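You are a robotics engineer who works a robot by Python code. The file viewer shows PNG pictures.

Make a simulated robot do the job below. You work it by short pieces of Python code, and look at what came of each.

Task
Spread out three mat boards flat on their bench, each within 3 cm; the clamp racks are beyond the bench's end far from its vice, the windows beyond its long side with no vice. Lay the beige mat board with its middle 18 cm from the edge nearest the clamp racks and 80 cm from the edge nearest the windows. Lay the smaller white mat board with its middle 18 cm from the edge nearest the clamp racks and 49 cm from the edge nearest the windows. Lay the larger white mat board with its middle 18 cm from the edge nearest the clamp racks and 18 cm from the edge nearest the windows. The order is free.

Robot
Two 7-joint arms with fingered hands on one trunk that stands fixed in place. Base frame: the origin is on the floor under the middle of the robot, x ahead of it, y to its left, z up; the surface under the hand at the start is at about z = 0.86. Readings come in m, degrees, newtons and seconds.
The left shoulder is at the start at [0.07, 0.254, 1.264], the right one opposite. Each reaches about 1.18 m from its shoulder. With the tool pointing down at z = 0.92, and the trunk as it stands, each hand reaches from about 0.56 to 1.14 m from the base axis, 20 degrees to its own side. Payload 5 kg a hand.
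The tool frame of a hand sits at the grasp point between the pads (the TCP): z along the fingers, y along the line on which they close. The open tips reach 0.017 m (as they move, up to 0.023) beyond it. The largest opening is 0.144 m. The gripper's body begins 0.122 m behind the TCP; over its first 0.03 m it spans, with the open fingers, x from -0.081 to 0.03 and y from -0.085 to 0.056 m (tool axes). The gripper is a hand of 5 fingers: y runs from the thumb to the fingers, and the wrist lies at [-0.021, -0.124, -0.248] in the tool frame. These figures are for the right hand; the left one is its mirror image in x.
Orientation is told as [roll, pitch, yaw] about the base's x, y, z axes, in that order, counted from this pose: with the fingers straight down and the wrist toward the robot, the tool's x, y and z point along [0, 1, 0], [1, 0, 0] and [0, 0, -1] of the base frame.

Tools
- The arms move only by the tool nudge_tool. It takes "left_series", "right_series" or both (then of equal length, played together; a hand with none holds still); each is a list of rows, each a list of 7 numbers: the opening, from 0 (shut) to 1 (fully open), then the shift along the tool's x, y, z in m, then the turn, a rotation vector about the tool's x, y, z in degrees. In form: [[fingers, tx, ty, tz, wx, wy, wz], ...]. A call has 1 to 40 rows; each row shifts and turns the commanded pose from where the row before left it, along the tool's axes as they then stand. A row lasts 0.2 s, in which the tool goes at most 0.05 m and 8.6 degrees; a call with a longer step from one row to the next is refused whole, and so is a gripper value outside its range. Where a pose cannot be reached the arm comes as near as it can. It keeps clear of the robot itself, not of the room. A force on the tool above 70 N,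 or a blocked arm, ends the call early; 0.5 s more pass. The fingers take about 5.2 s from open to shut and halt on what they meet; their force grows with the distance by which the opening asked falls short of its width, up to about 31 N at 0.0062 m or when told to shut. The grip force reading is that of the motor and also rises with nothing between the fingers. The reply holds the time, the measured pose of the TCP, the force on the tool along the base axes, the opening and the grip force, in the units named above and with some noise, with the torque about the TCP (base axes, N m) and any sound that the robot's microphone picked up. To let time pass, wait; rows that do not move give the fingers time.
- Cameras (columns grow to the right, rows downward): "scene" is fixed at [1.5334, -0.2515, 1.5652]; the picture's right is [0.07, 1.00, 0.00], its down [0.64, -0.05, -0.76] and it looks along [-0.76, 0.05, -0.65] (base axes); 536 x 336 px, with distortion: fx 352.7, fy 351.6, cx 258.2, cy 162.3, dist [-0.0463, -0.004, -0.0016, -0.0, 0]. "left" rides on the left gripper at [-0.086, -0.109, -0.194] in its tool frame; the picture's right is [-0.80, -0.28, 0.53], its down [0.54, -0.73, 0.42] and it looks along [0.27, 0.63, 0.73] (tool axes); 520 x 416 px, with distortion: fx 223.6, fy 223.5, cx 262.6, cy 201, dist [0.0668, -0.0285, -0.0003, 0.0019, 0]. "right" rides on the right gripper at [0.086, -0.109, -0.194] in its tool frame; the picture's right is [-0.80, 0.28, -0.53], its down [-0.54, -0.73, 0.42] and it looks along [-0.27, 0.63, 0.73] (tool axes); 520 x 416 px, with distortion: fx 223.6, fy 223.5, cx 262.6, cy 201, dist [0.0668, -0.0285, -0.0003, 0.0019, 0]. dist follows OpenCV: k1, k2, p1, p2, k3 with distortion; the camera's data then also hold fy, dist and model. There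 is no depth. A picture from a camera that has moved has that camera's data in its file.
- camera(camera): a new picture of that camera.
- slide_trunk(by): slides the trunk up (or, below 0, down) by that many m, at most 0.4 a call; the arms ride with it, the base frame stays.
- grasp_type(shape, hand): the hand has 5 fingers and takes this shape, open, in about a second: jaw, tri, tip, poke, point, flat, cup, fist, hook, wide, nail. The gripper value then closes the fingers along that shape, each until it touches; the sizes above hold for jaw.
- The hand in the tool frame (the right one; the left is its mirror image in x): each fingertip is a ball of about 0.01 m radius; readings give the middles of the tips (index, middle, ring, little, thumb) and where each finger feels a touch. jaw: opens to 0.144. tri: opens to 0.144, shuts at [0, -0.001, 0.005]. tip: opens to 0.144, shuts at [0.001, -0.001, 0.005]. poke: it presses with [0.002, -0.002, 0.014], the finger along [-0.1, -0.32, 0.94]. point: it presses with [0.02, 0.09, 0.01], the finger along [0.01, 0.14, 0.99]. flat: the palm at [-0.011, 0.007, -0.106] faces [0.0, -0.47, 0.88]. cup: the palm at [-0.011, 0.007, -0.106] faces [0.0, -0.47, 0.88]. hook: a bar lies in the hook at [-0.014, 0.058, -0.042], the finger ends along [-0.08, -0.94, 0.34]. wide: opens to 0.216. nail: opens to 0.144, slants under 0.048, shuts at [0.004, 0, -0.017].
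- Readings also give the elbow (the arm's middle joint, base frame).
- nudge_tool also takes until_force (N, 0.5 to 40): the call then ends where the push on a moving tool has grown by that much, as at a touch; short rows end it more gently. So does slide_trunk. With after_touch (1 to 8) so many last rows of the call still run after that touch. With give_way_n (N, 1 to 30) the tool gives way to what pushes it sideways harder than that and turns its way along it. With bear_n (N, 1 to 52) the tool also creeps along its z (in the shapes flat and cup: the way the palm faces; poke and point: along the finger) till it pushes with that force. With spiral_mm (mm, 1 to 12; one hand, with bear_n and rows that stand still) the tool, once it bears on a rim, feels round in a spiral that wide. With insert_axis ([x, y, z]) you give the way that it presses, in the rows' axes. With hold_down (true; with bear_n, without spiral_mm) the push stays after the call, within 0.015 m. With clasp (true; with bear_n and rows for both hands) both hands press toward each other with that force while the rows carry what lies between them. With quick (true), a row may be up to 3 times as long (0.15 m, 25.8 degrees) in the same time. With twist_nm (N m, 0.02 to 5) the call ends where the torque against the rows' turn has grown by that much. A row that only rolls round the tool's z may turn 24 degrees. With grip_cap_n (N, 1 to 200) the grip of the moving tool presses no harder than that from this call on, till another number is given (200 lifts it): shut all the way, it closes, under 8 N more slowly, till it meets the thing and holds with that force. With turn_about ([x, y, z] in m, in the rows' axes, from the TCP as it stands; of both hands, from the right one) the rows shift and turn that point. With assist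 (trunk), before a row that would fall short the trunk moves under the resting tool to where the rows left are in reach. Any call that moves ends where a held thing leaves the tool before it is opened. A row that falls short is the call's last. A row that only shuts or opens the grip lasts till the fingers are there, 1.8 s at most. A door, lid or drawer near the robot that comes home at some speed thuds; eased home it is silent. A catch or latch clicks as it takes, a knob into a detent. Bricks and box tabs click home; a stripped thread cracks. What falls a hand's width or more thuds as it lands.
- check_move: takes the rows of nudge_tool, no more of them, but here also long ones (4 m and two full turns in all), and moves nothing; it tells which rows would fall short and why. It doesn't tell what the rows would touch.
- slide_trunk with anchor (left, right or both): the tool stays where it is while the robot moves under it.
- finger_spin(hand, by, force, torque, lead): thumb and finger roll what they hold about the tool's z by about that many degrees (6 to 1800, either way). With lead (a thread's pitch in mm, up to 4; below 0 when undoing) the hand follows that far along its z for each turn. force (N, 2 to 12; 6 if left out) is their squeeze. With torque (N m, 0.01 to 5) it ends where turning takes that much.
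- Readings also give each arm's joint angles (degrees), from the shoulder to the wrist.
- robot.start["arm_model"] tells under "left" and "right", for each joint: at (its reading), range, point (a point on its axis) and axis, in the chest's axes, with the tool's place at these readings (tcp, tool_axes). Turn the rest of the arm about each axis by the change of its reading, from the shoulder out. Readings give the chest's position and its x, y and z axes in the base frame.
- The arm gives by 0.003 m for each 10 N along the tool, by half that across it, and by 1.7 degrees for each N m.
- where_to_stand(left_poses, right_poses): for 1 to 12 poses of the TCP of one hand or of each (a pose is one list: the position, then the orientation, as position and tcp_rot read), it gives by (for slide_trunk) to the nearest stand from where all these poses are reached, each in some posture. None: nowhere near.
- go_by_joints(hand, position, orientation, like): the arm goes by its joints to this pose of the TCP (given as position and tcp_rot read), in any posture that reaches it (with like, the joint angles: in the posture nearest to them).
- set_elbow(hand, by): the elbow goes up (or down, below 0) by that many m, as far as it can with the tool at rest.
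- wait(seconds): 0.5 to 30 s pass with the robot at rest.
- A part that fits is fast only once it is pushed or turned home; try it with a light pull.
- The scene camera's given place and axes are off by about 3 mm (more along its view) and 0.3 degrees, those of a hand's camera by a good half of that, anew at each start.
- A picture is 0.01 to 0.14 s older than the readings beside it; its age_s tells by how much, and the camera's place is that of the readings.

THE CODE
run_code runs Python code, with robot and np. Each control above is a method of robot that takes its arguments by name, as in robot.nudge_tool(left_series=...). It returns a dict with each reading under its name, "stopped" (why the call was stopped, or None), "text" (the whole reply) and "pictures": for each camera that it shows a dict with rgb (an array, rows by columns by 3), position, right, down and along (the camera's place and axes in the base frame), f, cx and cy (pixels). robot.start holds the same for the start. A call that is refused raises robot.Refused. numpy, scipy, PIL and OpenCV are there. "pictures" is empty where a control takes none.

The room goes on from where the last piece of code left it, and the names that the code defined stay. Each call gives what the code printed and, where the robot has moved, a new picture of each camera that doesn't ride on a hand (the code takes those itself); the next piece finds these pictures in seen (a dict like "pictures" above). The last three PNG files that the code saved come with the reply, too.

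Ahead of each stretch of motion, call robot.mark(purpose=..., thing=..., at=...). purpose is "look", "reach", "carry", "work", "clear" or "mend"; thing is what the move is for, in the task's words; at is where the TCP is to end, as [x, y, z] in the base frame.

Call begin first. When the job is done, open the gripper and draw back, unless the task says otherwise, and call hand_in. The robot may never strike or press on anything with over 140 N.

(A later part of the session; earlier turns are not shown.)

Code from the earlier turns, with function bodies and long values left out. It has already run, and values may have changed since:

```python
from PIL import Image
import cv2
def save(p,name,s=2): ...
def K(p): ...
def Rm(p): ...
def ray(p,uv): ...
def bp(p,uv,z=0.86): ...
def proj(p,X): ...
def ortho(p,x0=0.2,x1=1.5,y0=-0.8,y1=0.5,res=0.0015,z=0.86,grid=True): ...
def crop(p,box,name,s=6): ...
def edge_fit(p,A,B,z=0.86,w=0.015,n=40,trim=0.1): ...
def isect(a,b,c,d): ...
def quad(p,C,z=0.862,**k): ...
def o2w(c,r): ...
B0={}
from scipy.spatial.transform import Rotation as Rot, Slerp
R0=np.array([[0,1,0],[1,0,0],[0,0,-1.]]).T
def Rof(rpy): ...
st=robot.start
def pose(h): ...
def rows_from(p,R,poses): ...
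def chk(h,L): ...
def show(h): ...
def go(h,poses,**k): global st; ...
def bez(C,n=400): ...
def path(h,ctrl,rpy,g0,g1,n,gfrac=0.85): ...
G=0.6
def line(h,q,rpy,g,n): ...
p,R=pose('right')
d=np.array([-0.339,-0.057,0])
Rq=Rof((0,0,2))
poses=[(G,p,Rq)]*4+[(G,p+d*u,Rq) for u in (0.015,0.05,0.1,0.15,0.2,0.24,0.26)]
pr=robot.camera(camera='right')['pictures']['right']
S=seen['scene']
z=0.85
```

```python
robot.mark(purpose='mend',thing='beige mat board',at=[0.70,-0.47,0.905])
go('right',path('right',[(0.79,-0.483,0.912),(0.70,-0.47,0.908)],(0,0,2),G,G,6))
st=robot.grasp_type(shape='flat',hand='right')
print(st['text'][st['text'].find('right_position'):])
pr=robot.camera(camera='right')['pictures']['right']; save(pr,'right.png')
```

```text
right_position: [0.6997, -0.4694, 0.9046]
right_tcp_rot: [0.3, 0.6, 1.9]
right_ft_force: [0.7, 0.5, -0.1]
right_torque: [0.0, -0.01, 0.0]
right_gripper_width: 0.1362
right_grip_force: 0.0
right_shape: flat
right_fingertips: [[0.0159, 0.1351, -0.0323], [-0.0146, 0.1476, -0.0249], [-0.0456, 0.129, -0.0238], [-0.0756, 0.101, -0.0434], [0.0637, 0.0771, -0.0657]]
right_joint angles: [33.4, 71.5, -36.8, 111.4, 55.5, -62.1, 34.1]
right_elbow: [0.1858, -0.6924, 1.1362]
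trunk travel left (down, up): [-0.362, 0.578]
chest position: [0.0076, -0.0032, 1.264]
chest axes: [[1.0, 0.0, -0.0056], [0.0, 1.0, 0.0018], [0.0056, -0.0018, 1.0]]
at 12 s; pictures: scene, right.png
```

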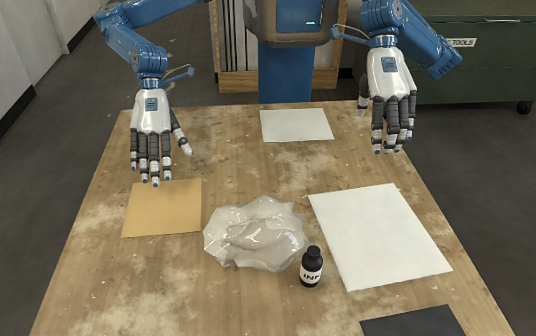

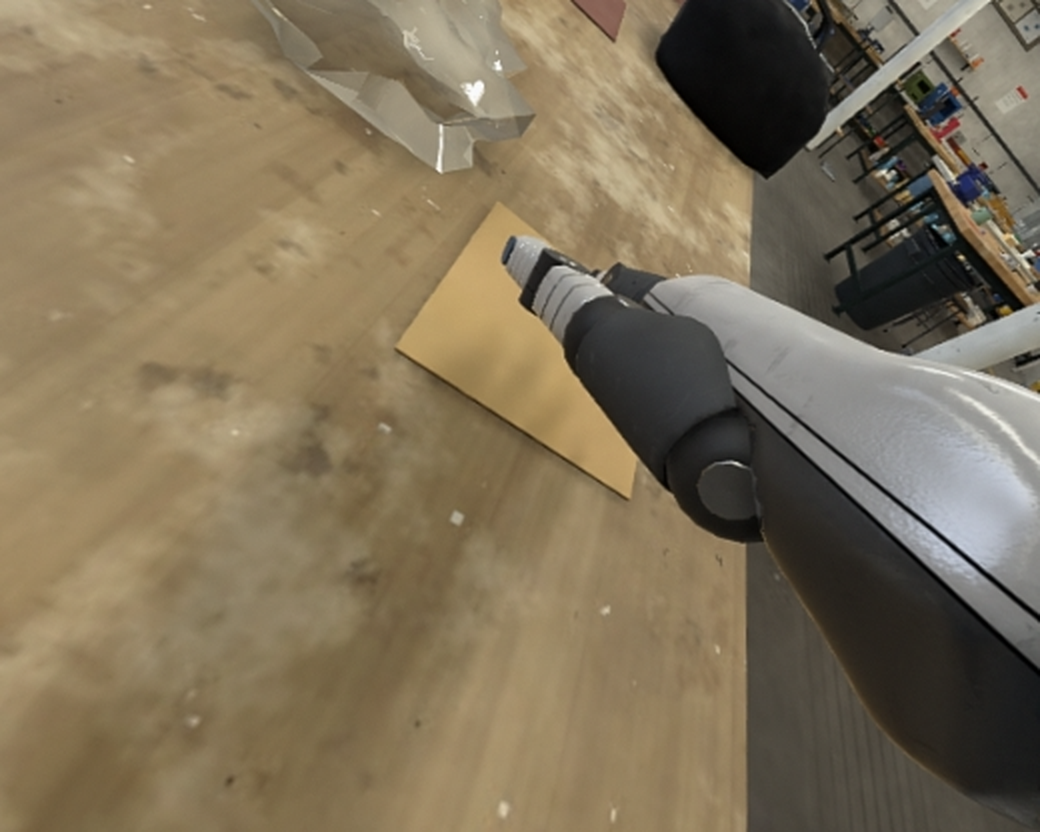

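```python
print(bp(pr,np.array([(499,201),(395,347),(630,499)])/2-0.25,0.863))
T={'right':np.array(st['right_fingertips'])}
T['left']=T['right']*[-1,1,1]
def padR(h,yaw):
    t=T[h]; n=np.cross(t[1]-t[0],t[2]-t[0]); n/=np.linalg.norm(n); n*=np.sign(n[2])
    v=R0@n; ax=np.cross(v,[0,0,-1.]); a=np.arcsin(np.linalg.norm(ax))
    return Rot.from_euler('z',yaw,degrees=True).as_matrix()@Rot.from_rotvec(ax/np.linalg.norm(ax)*a).as_matrix()@R0
def rpy_of(R): return Rot.from_matrix(R@R0.T).as_euler('xyz',degrees=True)
def padpose(h,xy,zt,yaw):
    R=padR(h,yaw); return np.array([xy[0],xy[1],zt])-R@T[h][:3].mean(0),rpy_of(R)
def tips(h):
    p,R=pose(h); return p+np.array(st[h+'_fingertips'])@R.T
a=padpose('right',(0.862,-0.470),0.886,5); b=padpose('right',(0.862,-0.470),0.858,5); c=padpose('right',(0.53,-0.525),0.87,5)
print(a,b,c)
r=chk('right',[a,b,c])
assert 'every row is in reach' in r['text']
robot.mark(purpose='reach',thing='beige mat board',at=list(padpose('right',(0.862,-0.470),0.872,5)[0]))
go('right',path('right',[a[0]],a[1],1,1,5))
print(tips('right'))
go('right',line('right',b[0],b[1],1,9),until_force=4)
print(st['text'][st['text'].find('right_position'):]); print(tips('right'))
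pr=robot.camera(camera='right')['pictures']['right']; save(pr,'right.png')
```

```text
[[ 0.96864092 -0.36591992  0.863     ]
 [ 0.76797972 -0.37226592  0.863     ]
 [ 0.77559383 -0.57167995  0.863     ]]
(array([ 0.73287084, -0.47294477,  0.83034902]), array([ -9.00963164, -11.45258867,   5.90530432])) (array([ 0.73287084, -0.47294477,  0.80234902]), array([ -9.00963164, -11.45258867,   5.90530432])) (array([ 0.40087084, -0.52794477,  0.81434902]), array([ -9.00963164, -11.45258867,   5.90530432]))
right every row is in reach
right fingertips at the last pose, as now bent (base frame): [[0.523, -0.494, 0.871], [0.54, -0.525, 0.871], [0.524, -0.557, 0.871], [0.494, -0.587, 0.888], [0.456, -0.449, 0.884]]
[[ 0.85597565 -0.43644208  0.88686563]
 [ 0.87381125 -0.46795018  0.88793399]
 [ 0.86375711 -0.5003929   0.89595855]
 [ 0.82866907 -0.53166094  0.90734976]
 [ 0.79004624 -0.39638158  0.90016707]]
right_position: [0.7335, -0.4703, 0.8114]
right_tcp_rot: [-9.1, -12.6, 5.7]
right_ft_force: [0.2, 0.7, 2.2]
right_torque: [0.08, -0.3, -0.08]
right_gripper_width: 0.1365
right_grip_force: 0.0
right_shape: flat
right_fingertips: [[0.0162, 0.137, -0.0363], [-0.0148, 0.1511, -0.0278], [-0.0472, 0.1394, -0.0334], [-0.077, 0.1041, -0.0477], [0.0581, 0.0794, -0.0677]]
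right_touch: [[0.0182, 0.1356, -0.0267], [-0.014, 0.1486, -0.0189], -, -, -]
right_joint angles: [23.1, 67.0, -39.4, 109.6, 26.1, -47.1, 42.7]
right_elbow: [0.1778, -0.6771, 1.0872]
right joints allow a turn about the tool's z of: [230.0, -200.0]
trunk travel left (down, up): [-0.362, 0.578]
chest position: [0.0072, -0.003, 1.264]
chest axes: [[1.0, 0.0001, -0.0053], [-0.0001, 1.0, 0.0016], [0.0053, -0.0016, 1.0]]
stopped in row 9 (right hand): the force on the tool changed by as much as was asked; the commanded pose now lies on the row's line, as far along as the tool got
[[ 0.85715647 -0.43611219  0.87376507]
 [ 0.87478012 -0.46646607  0.87343483]
 [ 0.86419527 -0.49878367  0.88127981]
 [ 0.82852558 -0.52964222  0.89195892]
 [ 0.79132765 -0.39611372  0.88499089]]
at 16 s; pictures: scene, right.png
```

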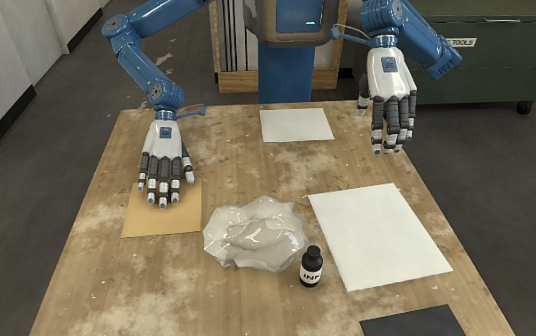

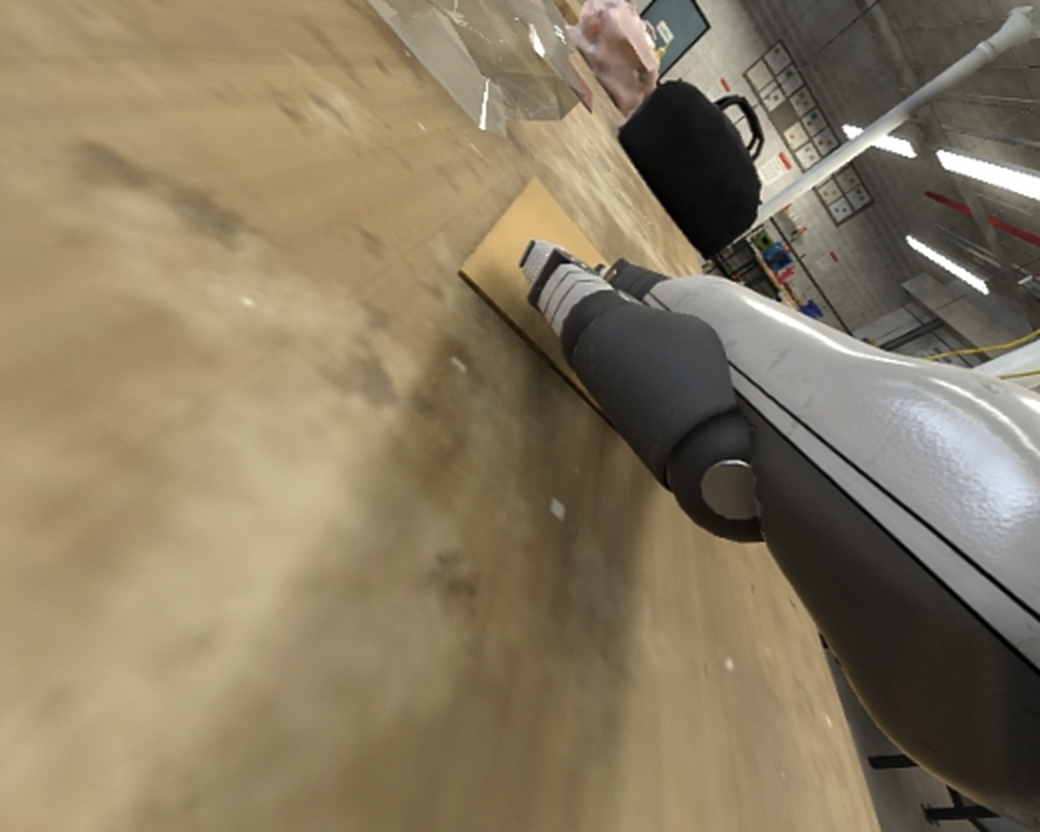

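```python
T={'right':np.array(st['right_fingertips'])}
T['left']=T['right']*[-1,1,1]
robot.mark(purpose='carry',thing='beige mat board',at=[0.40,-0.525,0.81])
def slide(h,d,n,F=5,pre=0,yaw=0,about=None):
    p,R=pose(h); d=np.array([d[0],d[1],0.]); poses=[(1,p,R)]*pre
    c=p if about is None else np.array([about[0],about[1],p[2]])
    for i in range(1,n+1):
        t=i/n; u=0.75*(0.5-0.5*np.cos(np.pi*t))+0.25*t
        Z=Rot.from_euler('z',yaw*u,degrees=True).as_matrix()
        poses.append((1,c+Z@(p-c)+d*u,Z@R))
    return go(h,poses,bear_n=F)
def rep(h):
    show(h); print('  touch',st.get(h+'_touch')); print(tips(h).round(4)); print(st['text'][st['text'].find('chest axes'):])
slide('right',(-0.05,-0.008),5,pre=2)
rep('right')
pr=robot.camera(camera='right')['pictures']['right']; save(pr,'right.png')
```

```text
t 17.6 stopped None
  position [0.684, -0.4787, 0.8137]
  tcp_rot [-9.2, -11.9, 5.7]
  ft_force [0.8, 0.0, 1.7]
  torque [0.04, -0.25, -0.03]
  gripper_width 0.1365
  fingertips [[0.0173, 0.1361, -0.034], [-0.0145, 0.1509, -0.0271], [-0.0472, 0.1394, -0.0334], [-0.077, 0.1041, -0.0477], [0.0581, 0.0794, -0.0677]]
  elbow [0.1413, -0.6948, 1.1264]
  joint angles [17.1, 73.4, -37.7, 115.7, 24.1, -46.0, 48.7]
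  touch [[0.0181, 0.1335, -0.0265], None, None, None, None]
[[ 0.808  -0.4437  0.8719]
 [ 0.826  -0.4746  0.8733]
 [ 0.8155 -0.507   0.8821]
 [ 0.78   -0.5378  0.8933]
 [ 0.7427 -0.4043  0.8864]]
chest axes: [[1.0, 0.0001, -0.0051], [-0.0001, 1.0, 0.0017], [0.0051, -0.0017, 1.0]]
at 18 s; pictures: scene, right.png
```

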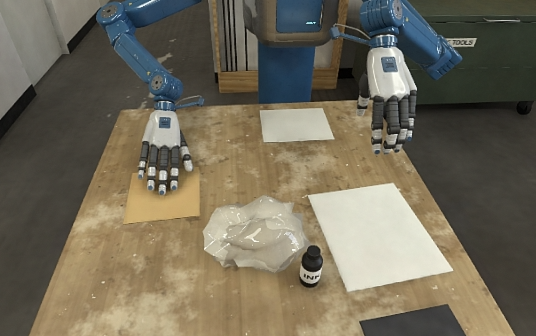

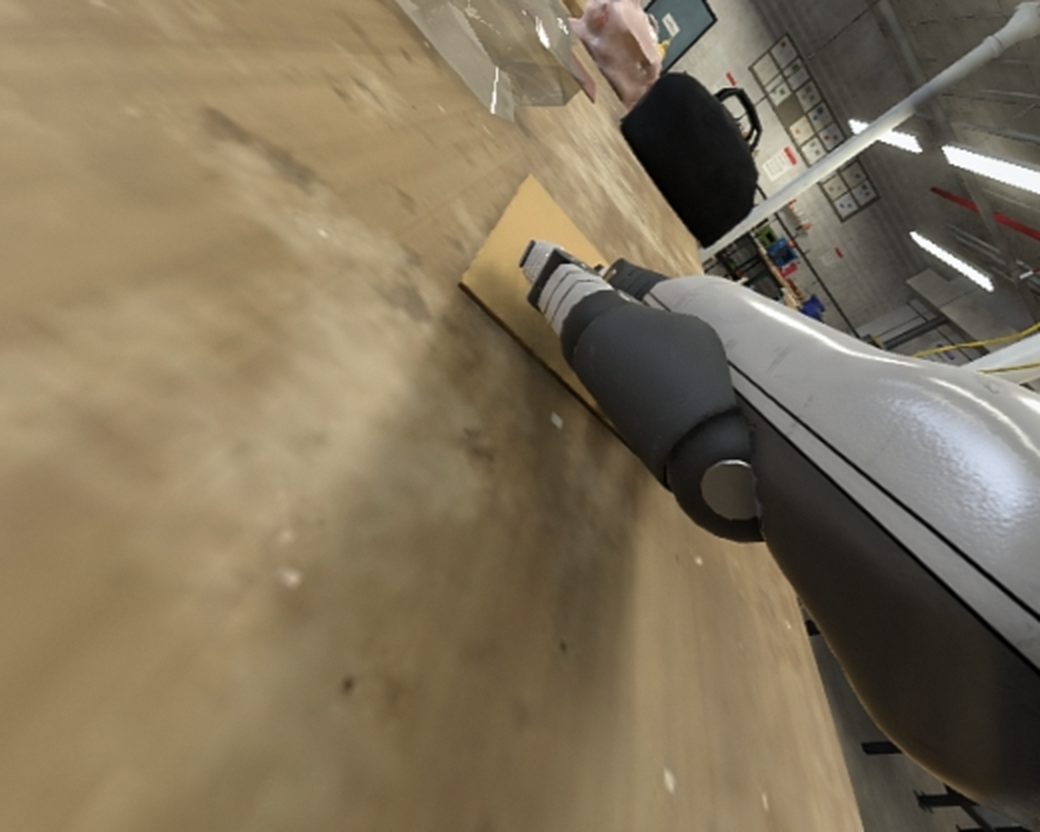

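```python
S=seen['scene']
def view(S,Qs=(),name='o1.png'):
    x1,y1,res=1.25,0.35,0.001
    im=ortho(S,0.28,x1,-0.75,y1,res,z=0.862)
    for Q in Qs:
        for q in list(Q)+[np.mean(Q,0)]: cv2.circle(im,(int((y1-q[1])/res),int((x1-q[0])/res)),3,(255,0,0),1)
    for q in TG.values(): cv2.circle(im,(int((y1-q[1])/res),int((x1-q[0])/res)),30,(0,160,0),1)
    Image.fromarray(im).save(name)
TG=dict(large=np.array([0.530,0.104]),small=np.array([0.531,-0.206]),beige=np.array([0.532,-0.516]))
Q=quad(S,B0['beige']+[-0.057,-0.01]); print(Q,Q.mean(0),np.linalg.norm(Q-np.roll(Q,1,0),axis=1)); view(S,[Q])
```

```text
[[ 0.90777154 -0.36226199]
 [ 0.92362944 -0.55902373]
 [ 0.71767334 -0.5743997 ]
 [ 0.71507149 -0.37385867]] [ 0.81603645 -0.46738602] [0.19304868 0.19739974 0.20652927 0.20055791]
at 18 s; pictures: o1.png
```

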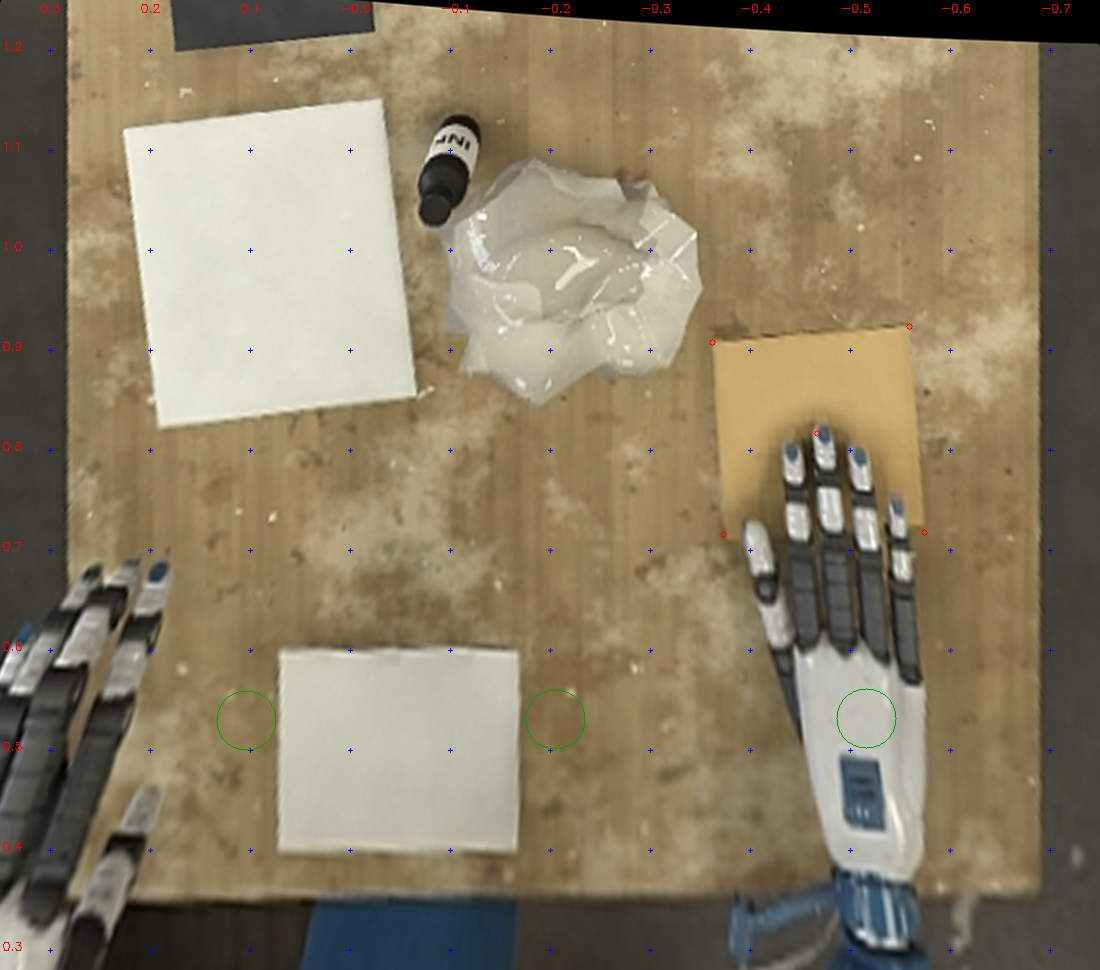

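```python
def slide(h,d,n,F=5,pre=0,yaw=0,roll=0,dry=False):
    p,R=pose(h); d=np.array([d[0],d[1],0.]); poses=[]
    c=tips(h)[:2].mean(0); f=R[:,1].copy(); f[2]=0; f/=np.linalg.norm(f)
    for j in range(1,n+pre+1):
        t=max(0,j-pre)/n; u=0.75*(0.5-0.5*np.cos(np.pi*t))+0.25*t
        Z=Rot.from_euler('z',yaw*u,degrees=True).as_matrix()@Rot.from_rotvec(f*np.radians(roll)*min(1,j/3)).as_matrix()
        poses.append((1,c+Z@(p-c)+d*u,Z@R))
    r=robot.check_move(**{h+'_series':rows_from(p,R,poses)})
    if dry or 'every row is in reach' not in r['text']:
        print(r['text']); return poses
    go(h,poses,bear_n=F)
slide('right',(-0.285,-0.0475),15,F=5,yaw=-3,roll=3.5)
rep('right')
S=robot.camera(camera='scene')['pictures']['scene']; view(S)
```

```text
t 21.1 stopped None
  position [0.3942, -0.5177, 0.8074]
  tcp_rot [-5.9, -12.0, 2.2]
  ft_force [0.8, -0.5, 2.7]
  torque [0.02, -0.34, -0.02]
  gripper_width 0.0
  fingertips [[0.0169, 0.1365, -0.035], [-0.0156, 0.1516, -0.0289], [-0.0472, 0.1394, -0.0334], [-0.077, 0.1041, -0.0477], [0.0581, 0.0794, -0.0677]]
  elbow [0.0657, -0.7056, 1.3891]
  joint angles [6.0, 109.3, -69.5, 138.7, -36.0, -42.8, 121.6]
  touch [[0.0173, 0.1358, -0.0266], [-0.0142, 0.1502, -0.0211], None, None, None]
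[[ 0.52   -0.4924  0.8681]
 [ 0.5366 -0.5248  0.8686]
 [ 0.5242 -0.5563  0.8736]
 [ 0.4872 -0.5859  0.8832]
 [ 0.4566 -0.4505  0.8839]]
chest axes: [[1.0, 0.0, -0.0042], [0.0, 1.0, 0.0018], [0.0042, -0.0018, 1.0]]
at 21 s; pictures: scene, o1.png
```

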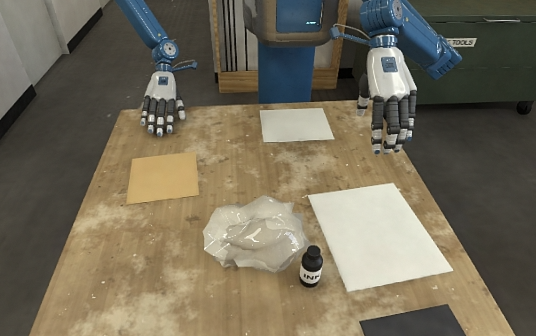

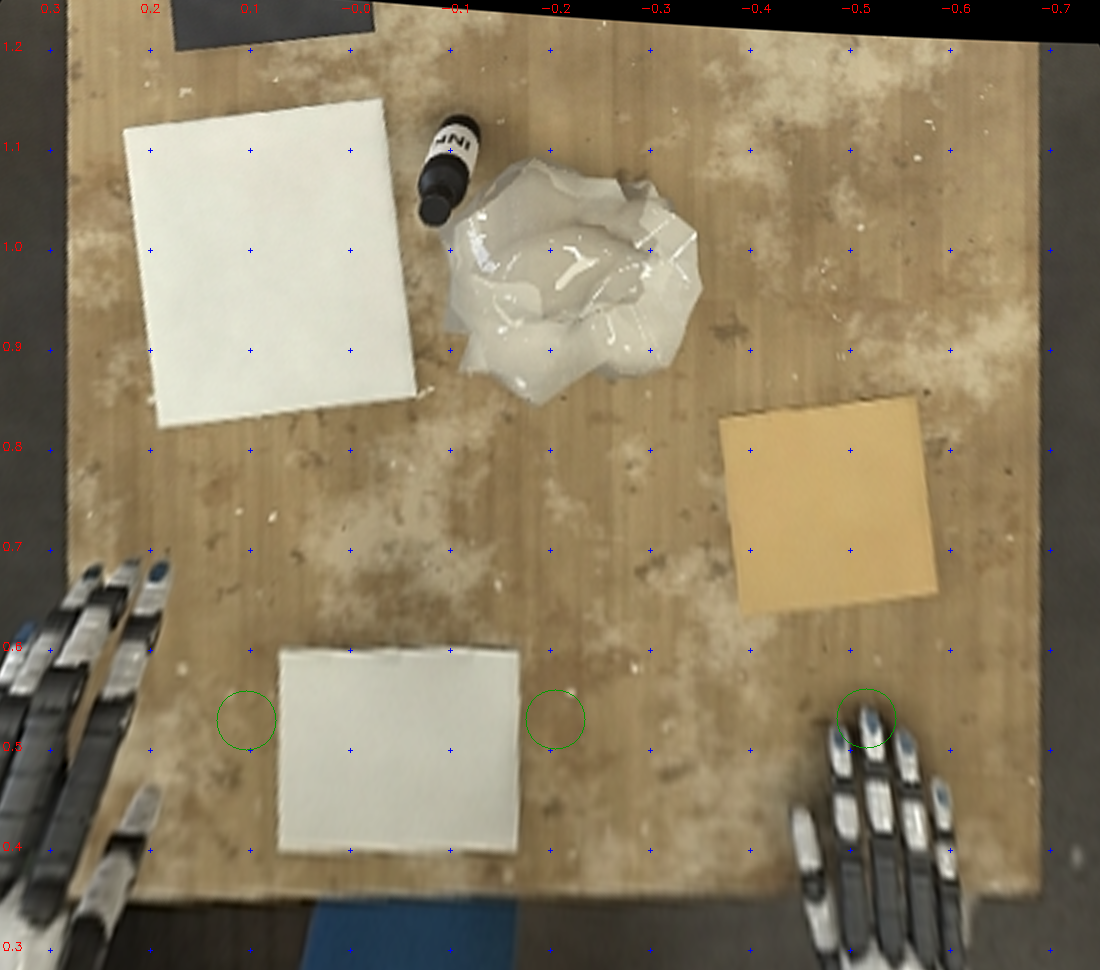

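```python
def v2w(c,r): return (1.25-r*0.001,0.35-c*0.001)
Q=quad(S,[v2w(*c) for c in [(719,419),(916,397),(938,592),(741,615)]]); print(Q,Q.mean(0))
OFF=np.array([0.005,-0.008])
T={'right':np.array([[0.0165,0.135,-0.033],[-0.0146,0.150,-0.0265],[-0.0472,0.1394,-0.0334]])}; T['left']=T['right']*[-1,1,1]
def padpose(h,xy,zt,yaw,pitch=-9,roll=3):
    e=(-roll if h=='right' else roll,pitch,yaw); return np.array([xy[0],xy[1],zt])-Rof(e)@T[h].mean(0),e
c=Q.mean(0)+OFF
a=padpose('right',c,0.886,7); b=padpose('right',c,0.850,7)
robot.mark(purpose='mend',thing='beige mat board',at=list(padpose('right',c,0.87,7)[0]))
p,R=pose('right')
go('right',path('right',[p+[0.01,0,0.06],a[0]+[-0.02,0,0.04],a[0]+[0,0,0.002]],a[1],1,1,11))
rep('right')
go('right',line('right',b[0],b[1],1,10),until_force=9)
rep('right')
```

```text
[[ 0.83163151 -0.36821841]
 [ 0.85419756 -0.56589724]
 [ 0.65678863 -0.58762641]
 [ 0.63318342 -0.39056448]] [ 0.74395028 -0.47807663]
t 24.3 stopped None
  position [0.6146, -0.4887, 0.8315]
  tcp_rot [-2.6, -8.7, 6.6]
  ft_force [-0.4, -0.9, -0.3]
  torque [0.02, 0.0, 0.01]
  gripper_width 0.1364
  fingertips [[0.0164, 0.136, -0.0352], [-0.0146, 0.1506, -0.0281], [-0.0472, 0.1394, -0.0334], [-0.077, 0.1041, -0.0477], [0.0581, 0.0794, -0.0677]]
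  elbow [0.1601, -0.7131, 1.3212]
  joint angles [-39.3, 102.2, 3.8, 121.4, 16.3, -28.9, 82.0]
  touch None
[[ 0.7409 -0.456   0.8861]
 [ 0.7597 -0.4853  0.8827]
 [ 0.7514 -0.5188  0.8877]
 [ 0.7177 -0.552   0.8978]
 [ 0.6758 -0.4201  0.9078]]
chest axes: [[1.0, 0.0001, -0.0051], [-0.0001, 1.0, 0.0019], [0.0051, -0.0019, 1.0]]
t 26.7 stopped stopped in row 9 (right hand): the force on the tool changed by as much as was asked; the commanded pose now lies on the row's line, as far along as the tool got
  position [0.615, -0.4896, 0.8136]
  tcp_rot [-3.5, -12.2, 7.2]
  ft_force [-0.8, -0.4, 4.0]
  torque [0.03, -0.65, -0.06]
  gripper_width 0.1364
  fingertips [[0.0164, 0.136, -0.0352], [-0.0162, 0.1499, -0.0262], [-0.0472, 0.1394, -0.0334], [-0.077, 0.1041, -0.0477], [0.0581, 0.0794, -0.0677]]
  elbow [0.1492, -0.7167, 1.2834]
  joint angles [-49.9, 98.1, 13.1, 120.6, 6.8, -29.5, 85.3]
  touch [None, [-0.015, 0.1477, -0.0192], None, None, None]
[[ 0.7374 -0.4555  0.8757]
 [ 0.7565 -0.4864  0.8718]
 [ 0.7482 -0.5182  0.8785]
 [ 0.7142 -0.5516  0.8867]
 [ 0.6708 -0.4199  0.893 ]]
chest axes: [[1.0, 0.0002, -0.0047], [-0.0002, 1.0, 0.0016], [0.0047, -0.0016, 1.0]]
stopped in row 9 (right hand): the force on the tool changed by as much as was asked; the commanded pose now lies on the row's line, as far along as the tool got
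at 27 s; pictures: scene
```

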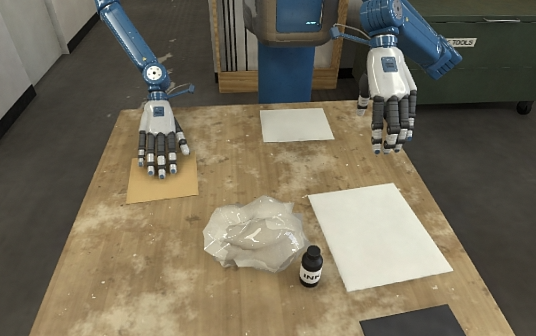

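```python
def cmd(h):
    key=h+' fingertips at the last pose, as now bent (base frame)'
    f=lambda v: np.array(robot.check_move(**{h+'_series':[[1]+list(v)+[0,0,0]]})[key])
    o=f([0,0,0]); A=np.array([(f(v)-o).mean(0) for v in ([1.,0,0],[0,1.,0],[0,0,1.])]).T
    U,_,V=np.linalg.svd(A); R=U@V
    return o.mean(0)-R@np.array(st[h+'_fingertips']).mean(0),R
pc,Rc=cmd('right'); print(pc,rpy_of(Rc),pose('right')[0],st['right_tcp_rot'])
```

```text
[ 0.61501389 -0.48838877  0.81108314] [ -3.34766012 -10.8618413    7.21493851] [ 0.615  -0.4896  0.8136] [-3.5, -12.2, 7.2]
at 27 s; pictures: scene
```

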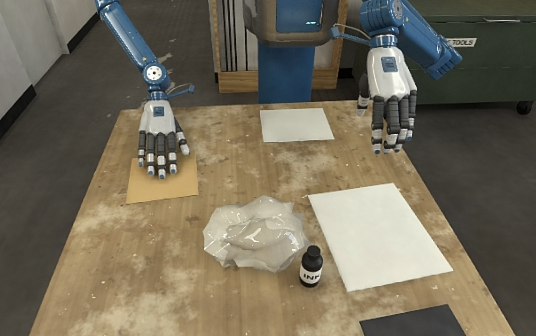

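```python
def mpose(h): return np.array(st[h+'_position'],float),Rof(st[h+'_tcp_rot'])
_c={}
def pose(h):
    k=(h,st['t'])
    if k not in _c: _c[k]=cmd(h)
    return _c[k]
def tips(h):
    p,R=mpose(h); return p+np.array(st[h+'_fingertips'])@R.T
robot.mark(purpose='carry',thing='beige mat board',at=[0.403,-0.527,0.81])
slide('right',np.array([-0.212,-0.038])*0.42,9,F=9,pre=4,roll=-2)
rep('right')
S=robot.camera(camera='scene')['pictures']['scene']; view(S)
```

```text
t 29.8 stopped None
  position [0.5265, -0.5067, 0.8146]
  tcp_rot [-5.5, -11.8, 7.7]
  ft_force [0.1, 0.5, 2.4]
  torque [0.02, -0.45, 0.03]
  gripper_width 0.1364
  fingertips [[0.0168, 0.1381, -0.0366], [-0.0152, 0.1491, -0.0258], [-0.0472, 0.1394, -0.0334], [-0.077, 0.1041, -0.0477], [0.0581, 0.0794, -0.0677]]
  elbow [-0.0218, -0.7022, 1.1622]
  joint angles [-55.5, 71.3, 27.9, 128.9, 25.1, -35.3, 44.0]
  touch [None, [-0.0144, 0.1475, -0.0181], None, None, None]
[[ 0.6507 -0.4695  0.8769]
 [ 0.6673 -0.5004  0.8717]
 [ 0.6599 -0.5328  0.8801]
 [ 0.626  -0.566   0.8896]
 [ 0.5824 -0.4342  0.8914]]
chest axes: [[1.0, -0.0001, -0.0042], [0.0001, 1.0, 0.0017], [0.0042, -0.0017, 1.0]]
at 30 s; pictures: scene, o1.png
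```

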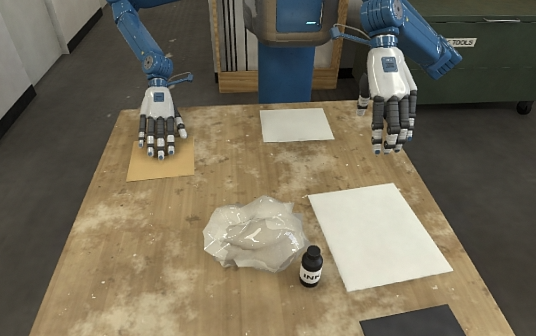

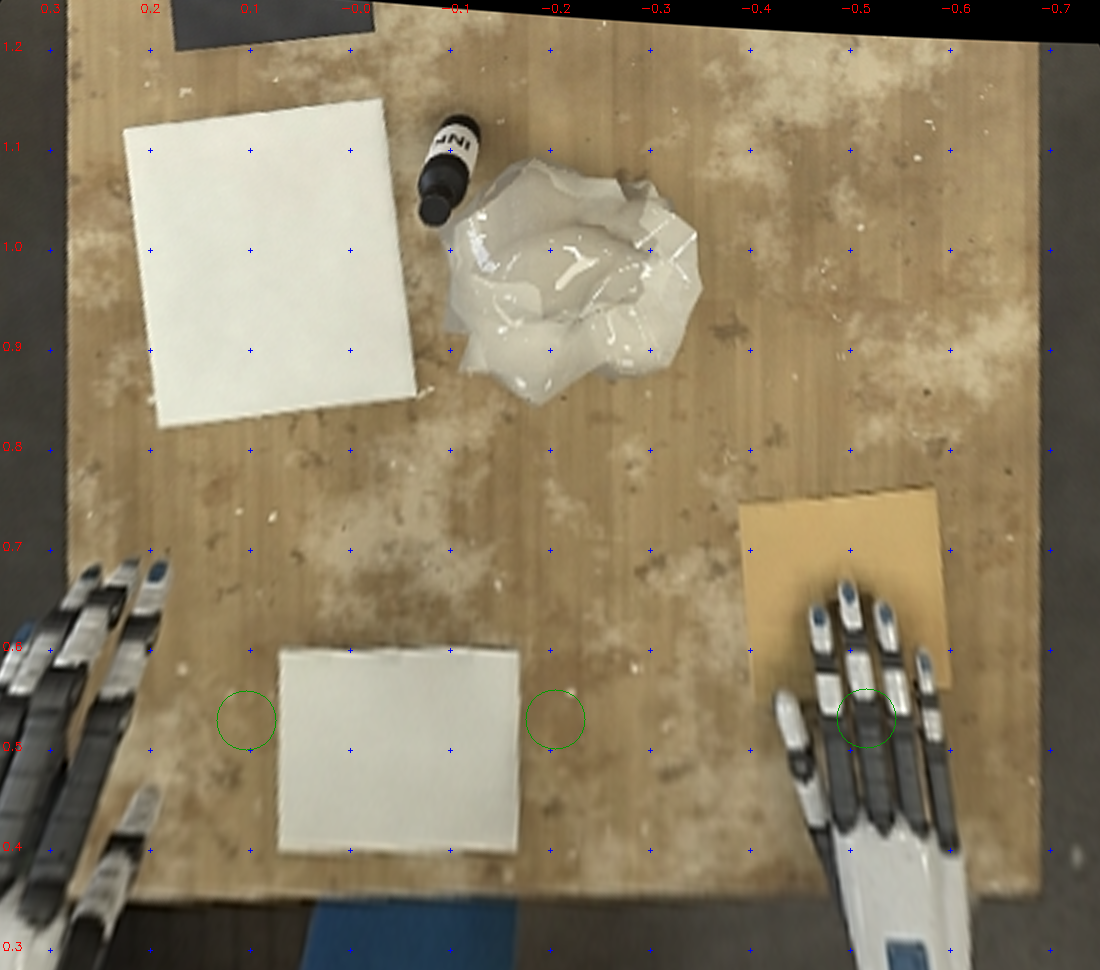

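```python
slide('right',(-0.124,-0.020),11,F=9,pre=3)
rep('right')
S=robot.camera(camera='scene')['pictures']['scene']; view(S)
```

```text
t 33.1 stopped None
  position [0.4032, -0.5252, 0.8159]
  tcp_rot [-5.5, -11.2, 7.6]
  ft_force [0.4, 0.2, 1.8]
  torque [0.0, -0.17, -0.02]
  gripper_width 0.0001
  fingertips [[0.0169, 0.1354, -0.0333], [-0.0149, 0.1495, -0.0273], [-0.0472, 0.1394, -0.0334], [-0.077, 0.1041, -0.0477], [0.0581, 0.0794, -0.0677]]
  elbow [-0.1872, -0.6245, 1.1302]
  joint angles [-67.9, 49.5, 41.1, 136.3, 38.5, -33.3, 17.0]
  touch [None, [-0.0138, 0.148, -0.019], None, None, None]
[[ 0.5261 -0.4886  0.8731]
 [ 0.5447 -0.5186  0.873 ]
 [ 0.5373 -0.5515  0.88  ]
 [ 0.5034 -0.5845  0.8899]
 [ 0.46   -0.4527  0.892 ]]
chest axes: [[1.0, 0.0, -0.0034], [0.0, 1.0, 0.0016], [0.0034, -0.0016, 1.0]]
at 33 s; pictures: scene, o1.png
```

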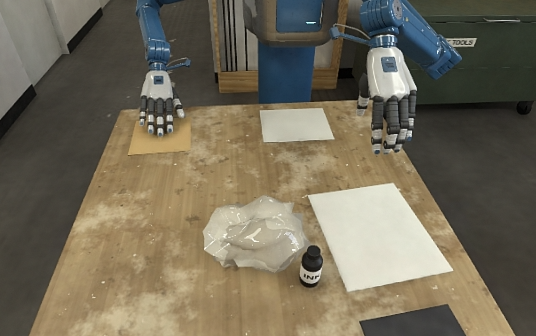

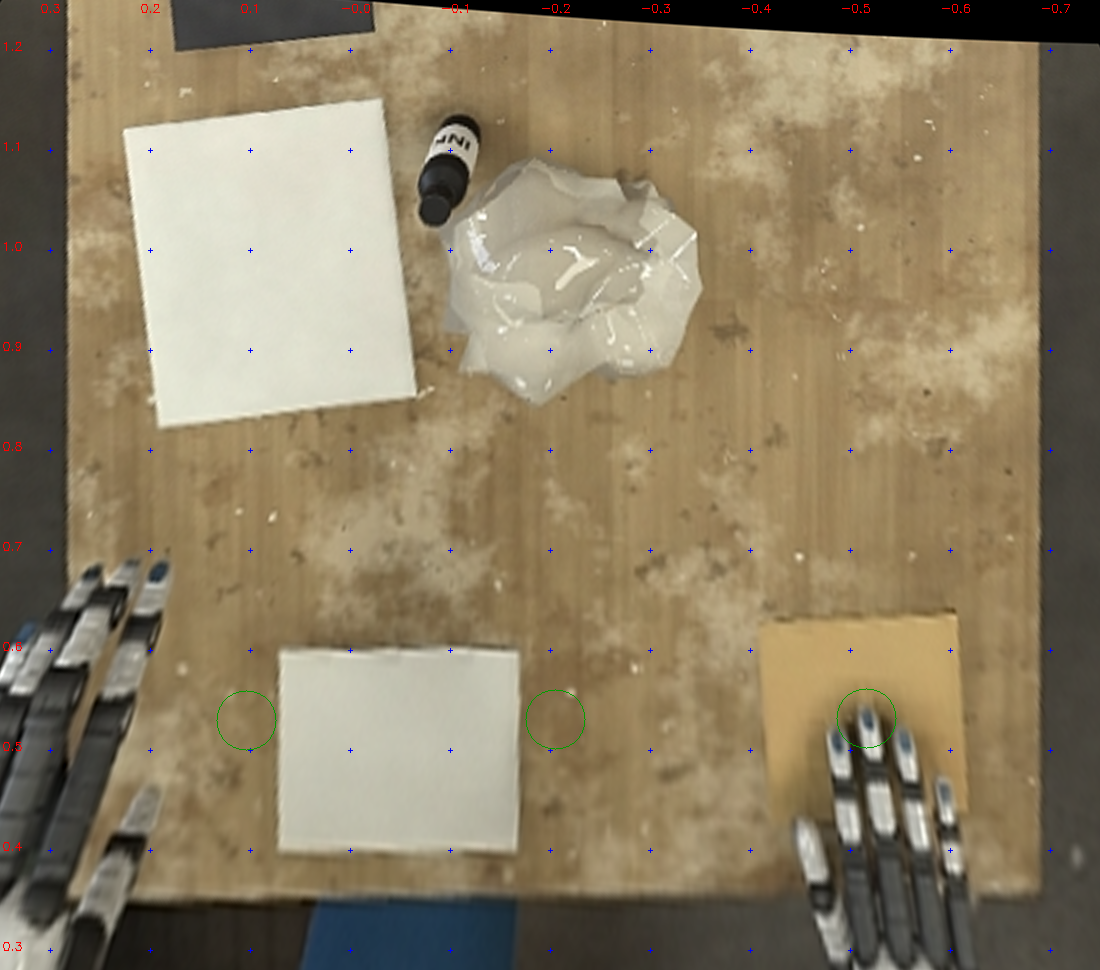

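```python
AM=robot.start['arm_model']
def fk(h,q,dz=0):
    m=AM[h]; R=np.eye(3); t=np.zeros(3); pts=[]
    for i in range(7):
        pt=np.array(m['point'][i]); pts.append(R@pt+t)
        Ri=Rot.from_rotvec(np.array(m['axis'][i])*np.radians(q[i]-m['at'][i])).as_matrix()
        t=t+R@(pt-Ri@pt); R=R@Ri
    C=np.array(st['chest axes']).T; c=np.array(st['chest position'])+[0,0,dz]
    return c+C@(R@np.array(m['tcp'])+t), C@R@np.array(m['tool_axes']).T, c+np.array(pts)@C.T
p,R,pts=fk('right',st['right_joint angles']); print(p,rpy_of(R),pts.round(3))
c=B0['small'].mean(0)+OFF
for yaw in (65,75,85):
    cc=c-0.012*np.array([np.cos(np.radians(yaw)),np.sin(np.radians(yaw))])
    a=padpose('right',cc,0.886,yaw,roll=5); b=padpose('right',cc,0.866,yaw,roll=5)
    p,R=pose('right')
    ps=path('right',[p+[0.0,0,0.07],a[0]+[0.04,-0.08,0.05],a[0]],a[1],1,1,16)
    ps2=ps+[(1,b[0],Rof(b[1])),(1,b[0]+[0.031,-0.158,0],Rof(b[1]))]
    print(yaw,a,robot.check_move(right_series=rows_from(p,R,ps2))['text'])
    print(np.abs(np.array(rows_from(p,R,ps))).max(0))
```

```text
[ 0.39820151 -0.52412414  0.81924118] [ -5.72226634 -11.50829934   7.71889137] [[ 0.068 -0.171  1.265]
 [ 0.068 -0.253  1.265]
 [-0.017 -0.36   1.231]
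 [-0.188 -0.624  1.133]
 [-0.052 -0.618  1.09 ]
 [ 0.228 -0.544  1.039]
 [ 0.269 -0.543  1.002]]
65 (array([ 0.43209581, -0.18410443,  0.83210086]), (-5, -9, 65)) every row is in reach
right fingertips at the last pose, as now bent (base frame): [[0.5, -0.217, 0.865], [0.535, -0.217, 0.863], [0.558, -0.242, 0.871], [0.569, -0.288, 0.881], [0.435, -0.253, 0.885]]
[1.         0.02563321 0.02236752 0.01141459 0.30473096 0.90962504
 5.01320882]
75 (array([ 0.45538815, -0.19487187,  0.83210086]), (-5, -9, 75)) every row is in reach
right fingertips at the last pose, as now bent (base frame): [[0.5, -0.223, 0.865], [0.535, -0.218, 0.863], [0.562, -0.238, 0.871], [0.581, -0.281, 0.881], [0.443, -0.27, 0.885]]
[1.         0.02233221 0.02537721 0.01116415 0.38928993 1.06155565
 5.88390286]
85 (array([ 0.48019637, -0.20143106,  0.83210086]), (-5, -9, 85)) every row is in reach
right fingertips at the last pose, as now bent (base frame): [[0.502, -0.229, 0.865], [0.536, -0.218, 0.863], [0.566, -0.233, 0.871], [0.591, -0.272, 0.881], [0.453, -0.285, 0.885]]
[1.         0.01925289 0.02824691 0.01097905 0.47480754 1.21329183
 6.75453996]
at 33 s; pictures: scene
```

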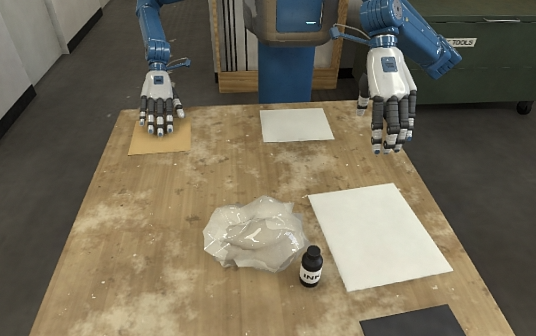

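```python
cc=c+0.017*np.array([0.1,-0.98])
a=padpose('right',cc,0.886,75,roll=6); b=padpose('right',cc,0.858,75,roll=6)
robot.mark(purpose='reach',thing='smaller white mat board',at=list(padpose('right',cc,0.874,75,roll=6)[0]))
p,R=pose('right')
go('right',path('right',[p+[0.0,0,0.08],a[0]+[0.04,-0.08,0.05],a[0]],a[1],1,1,16))
rep('right')
assert st['stopped'] is None and np.linalg.norm(mpose('right')[0]-a[0])<0.01
go('right',line('right',b[0],b[1],1,8),until_force=5)
rep('right')
S=robot.camera(camera='scene')['pictures']['scene']; view(S)
pr=robot.camera(camera='right')['pictures']['right']; save(pr,'right.png')
```

```text
t 37.7 stopped None
  position [0.4615, -0.2015, 0.8324]
  tcp_rot [-5.7, -9.3, 75.0]
  ft_force [0.3, 1.2, 1.3]
  torque [-0.04, 0.03, 0.02]
  gripper_width 0.0001
  fingertips [[0.0169, 0.1354, -0.0333], [-0.0149, 0.1495, -0.0273], [-0.0472, 0.1394, -0.0334], [-0.077, 0.1041, -0.0477], [0.0581, 0.0794, -0.0677]]
  elbow [0.1001, -0.6542, 1.0253]
  joint angles [-0.8, 60.6, -19.9, 135.0, 73.6, -54.1, -33.7]
  touch None
[[ 0.4753 -0.0721  0.8853]
 [ 0.5102 -0.0666  0.8848]
 [ 0.5377 -0.0858  0.8924]
 [ 0.5552 -0.1295  0.9036]
 [ 0.4169 -0.1187  0.906 ]]
chest axes: [[1.0, 0.0, -0.0047], [0.0, 1.0, 0.0012], [0.0047, -0.0012, 1.0]]
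t 39.6 stopped stopped in row 7 (right hand): the force on the tool changed by as much as was asked; the commanded pose now lies on the row's line, as far along as the tool got
  position [0.4613, -0.1992, 0.8152]
  tcp_rot [-6.1, -10.6, 74.9]
  ft_force [-0.9, -1.1, 3.2]
  torque [0.44, -0.14, 0.0]
  gripper_width 0.1362
  fingertips [[0.0169, 0.1361, -0.0347], [-0.0149, 0.1509, -0.0285], [-0.0472, 0.1394, -0.0334], [-0.077, 0.1041, -0.0477], [0.0581, 0.0794, -0.0677]]
  elbow [0.0897, -0.6556, 1.0202]
  joint angles [-2.7, 60.3, -20.2, 133.7, 73.8, -51.3, -36.3]
  touch [[0.0175, 0.1351, -0.0261], [-0.014, 0.1491, -0.0195], None, None, None]
[[ 0.4748 -0.0705  0.8724]
 [ 0.5099 -0.0644  0.8724]
 [ 0.537  -0.085   0.8784]
 [ 0.5543 -0.1289  0.889 ]
 [ 0.416  -0.1178  0.8899]]
chest axes: [[1.0, 0.0001, -0.0047], [-0.0001, 1.0, 0.0012], [0.0047, -0.0012, 1.0]]
stopped in row 7 (right hand): the force on the tool changed by as much as was asked; the commanded pose now lies on the row's line, as far along as the tool got
at 40 s; pictures: scene, o1.png, right.png
```

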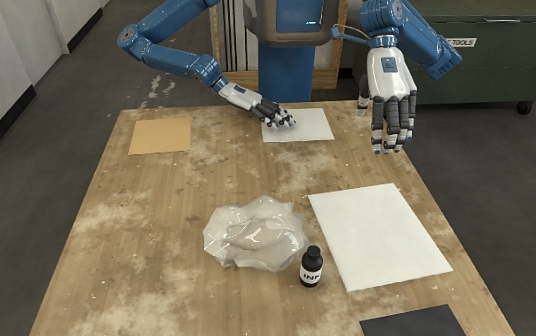

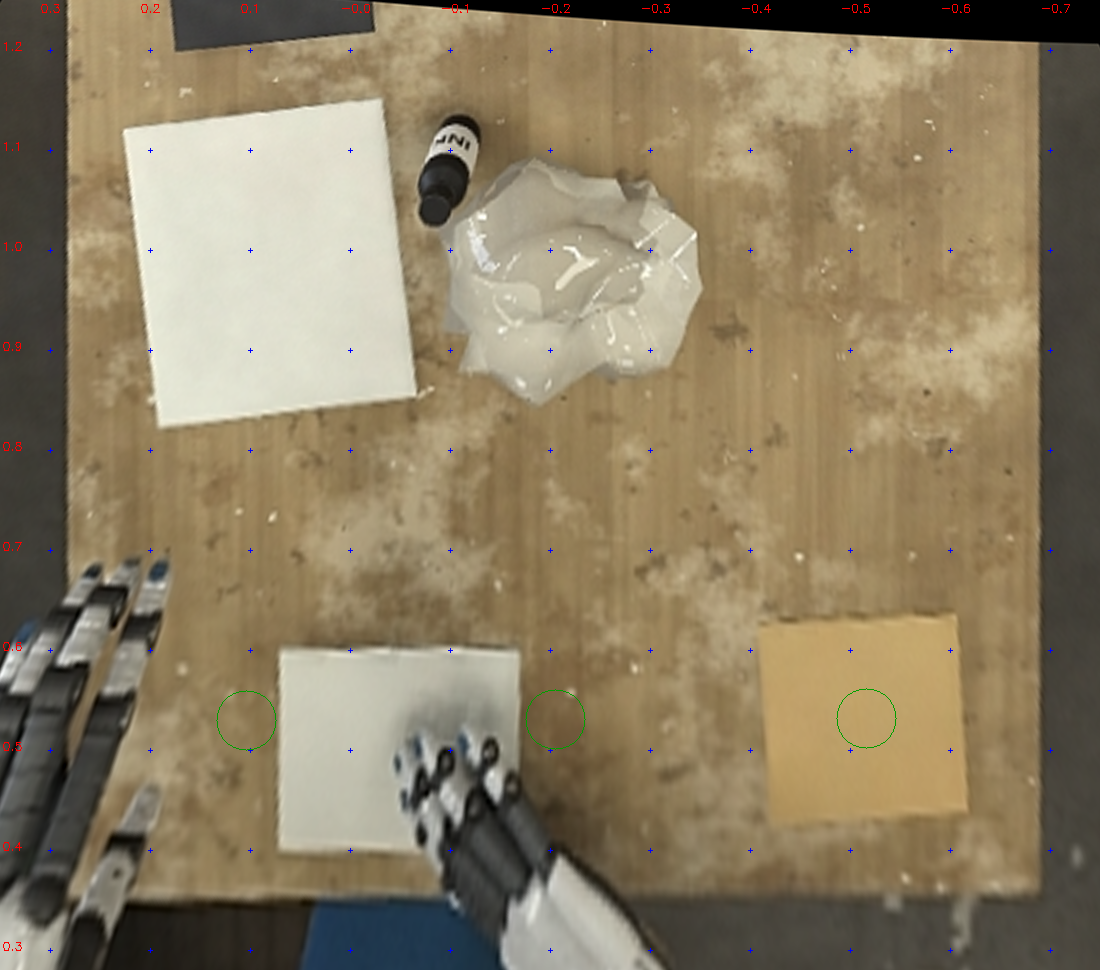

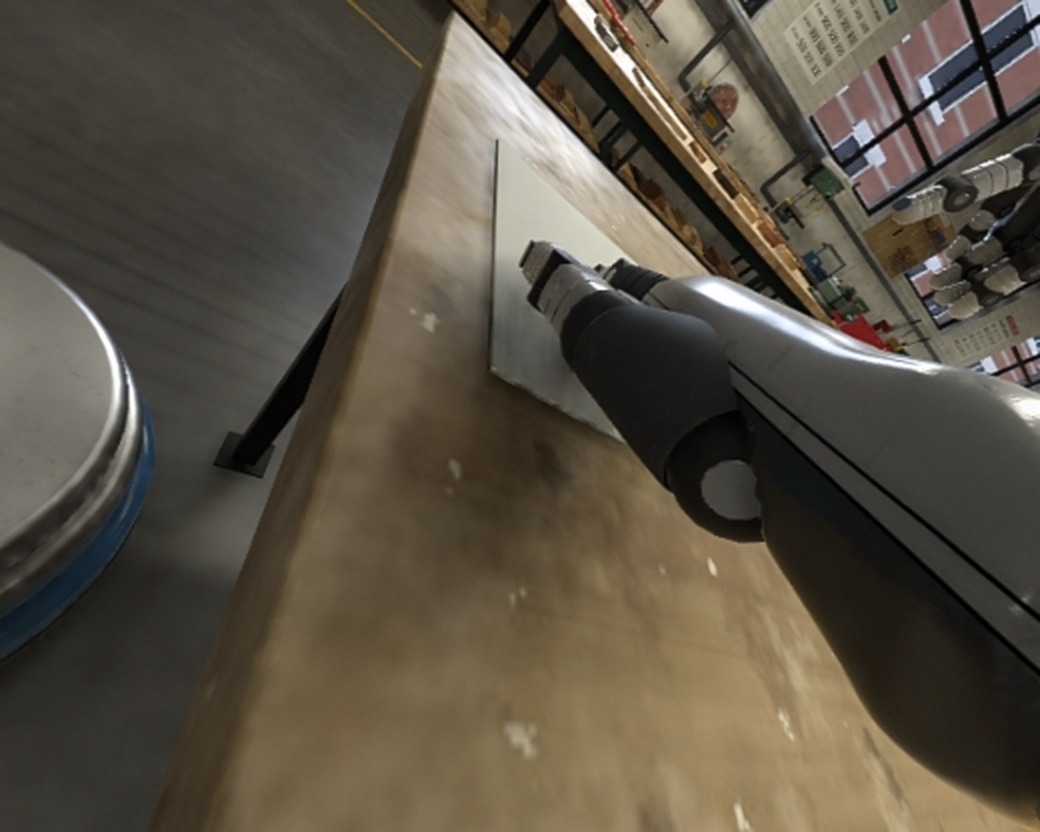

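```python
print('bench edge',bp(pr,np.array([(452,12),(400,215),(348,405),(270,610),(215,825)])/2-0.25,0.860).round(3))
print('board',bp(pr,np.array([(497,139),(491,368)])/2-0.25,0.864).round(3))
d=TG['small']-B0['small'].mean(0)
robot.mark(purpose='carry',thing='smaller white mat board',at=list(mpose('right')[0]+[d[0],d[1],0]))
slide('right',d,14,F=9,pre=3)
rep('right')
S=robot.camera(camera='scene')['pictures']['scene']; view(S)
pr=robot.camera(camera='right')['pictures']['right']; save(pr,'right.png')
```

```text
bench edge [[ 0.355  0.271  0.86 ]
 [ 0.357 -0.104  0.86 ]
 [ 0.357 -0.219  0.86 ]
 [ 0.353 -0.279  0.86 ]
 [ 0.355 -0.313  0.86 ]]
board [[ 0.41   0.064  0.864]
 [ 0.409 -0.174  0.864]]
t 43.5 stopped None
  position [0.4921, -0.3566, 0.8172]
  tcp_rot [-6.2, -9.4, 75.1]
  ft_force [0.9, 0.8, 1.9]
  torque [0.23, -0.07, 0.01]
  gripper_width 0.0001
  fingertips [[0.0172, 0.1369, -0.0347], [-0.0144, 0.1523, -0.0293], [-0.0472, 0.1394, -0.0334], [-0.077, 0.1041, -0.0477], [0.0581, 0.0794, -0.0677]]
  elbow [0.0619, -0.7044, 1.1337]
  joint angles [-19.2, 74.3, -1.7, 121.6, 103.0, -46.4, -63.5]
  touch [[0.0178, 0.1356, -0.0267], [-0.0144, 0.1508, -0.0213], None, None, None]
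[[ 0.5053 -0.2259  0.8718]
 [ 0.5402 -0.2191  0.8723]
 [ 0.5677 -0.2409  0.8778]
 [ 0.5852 -0.2845  0.8892]
 [ 0.4468 -0.2738  0.8904]]
chest axes: [[1.0, 0.0001, -0.0046], [-0.0001, 1.0, 0.0016], [0.0046, -0.0016, 1.0]]
at 44 s; pictures: scene, o1.png, right.png
```

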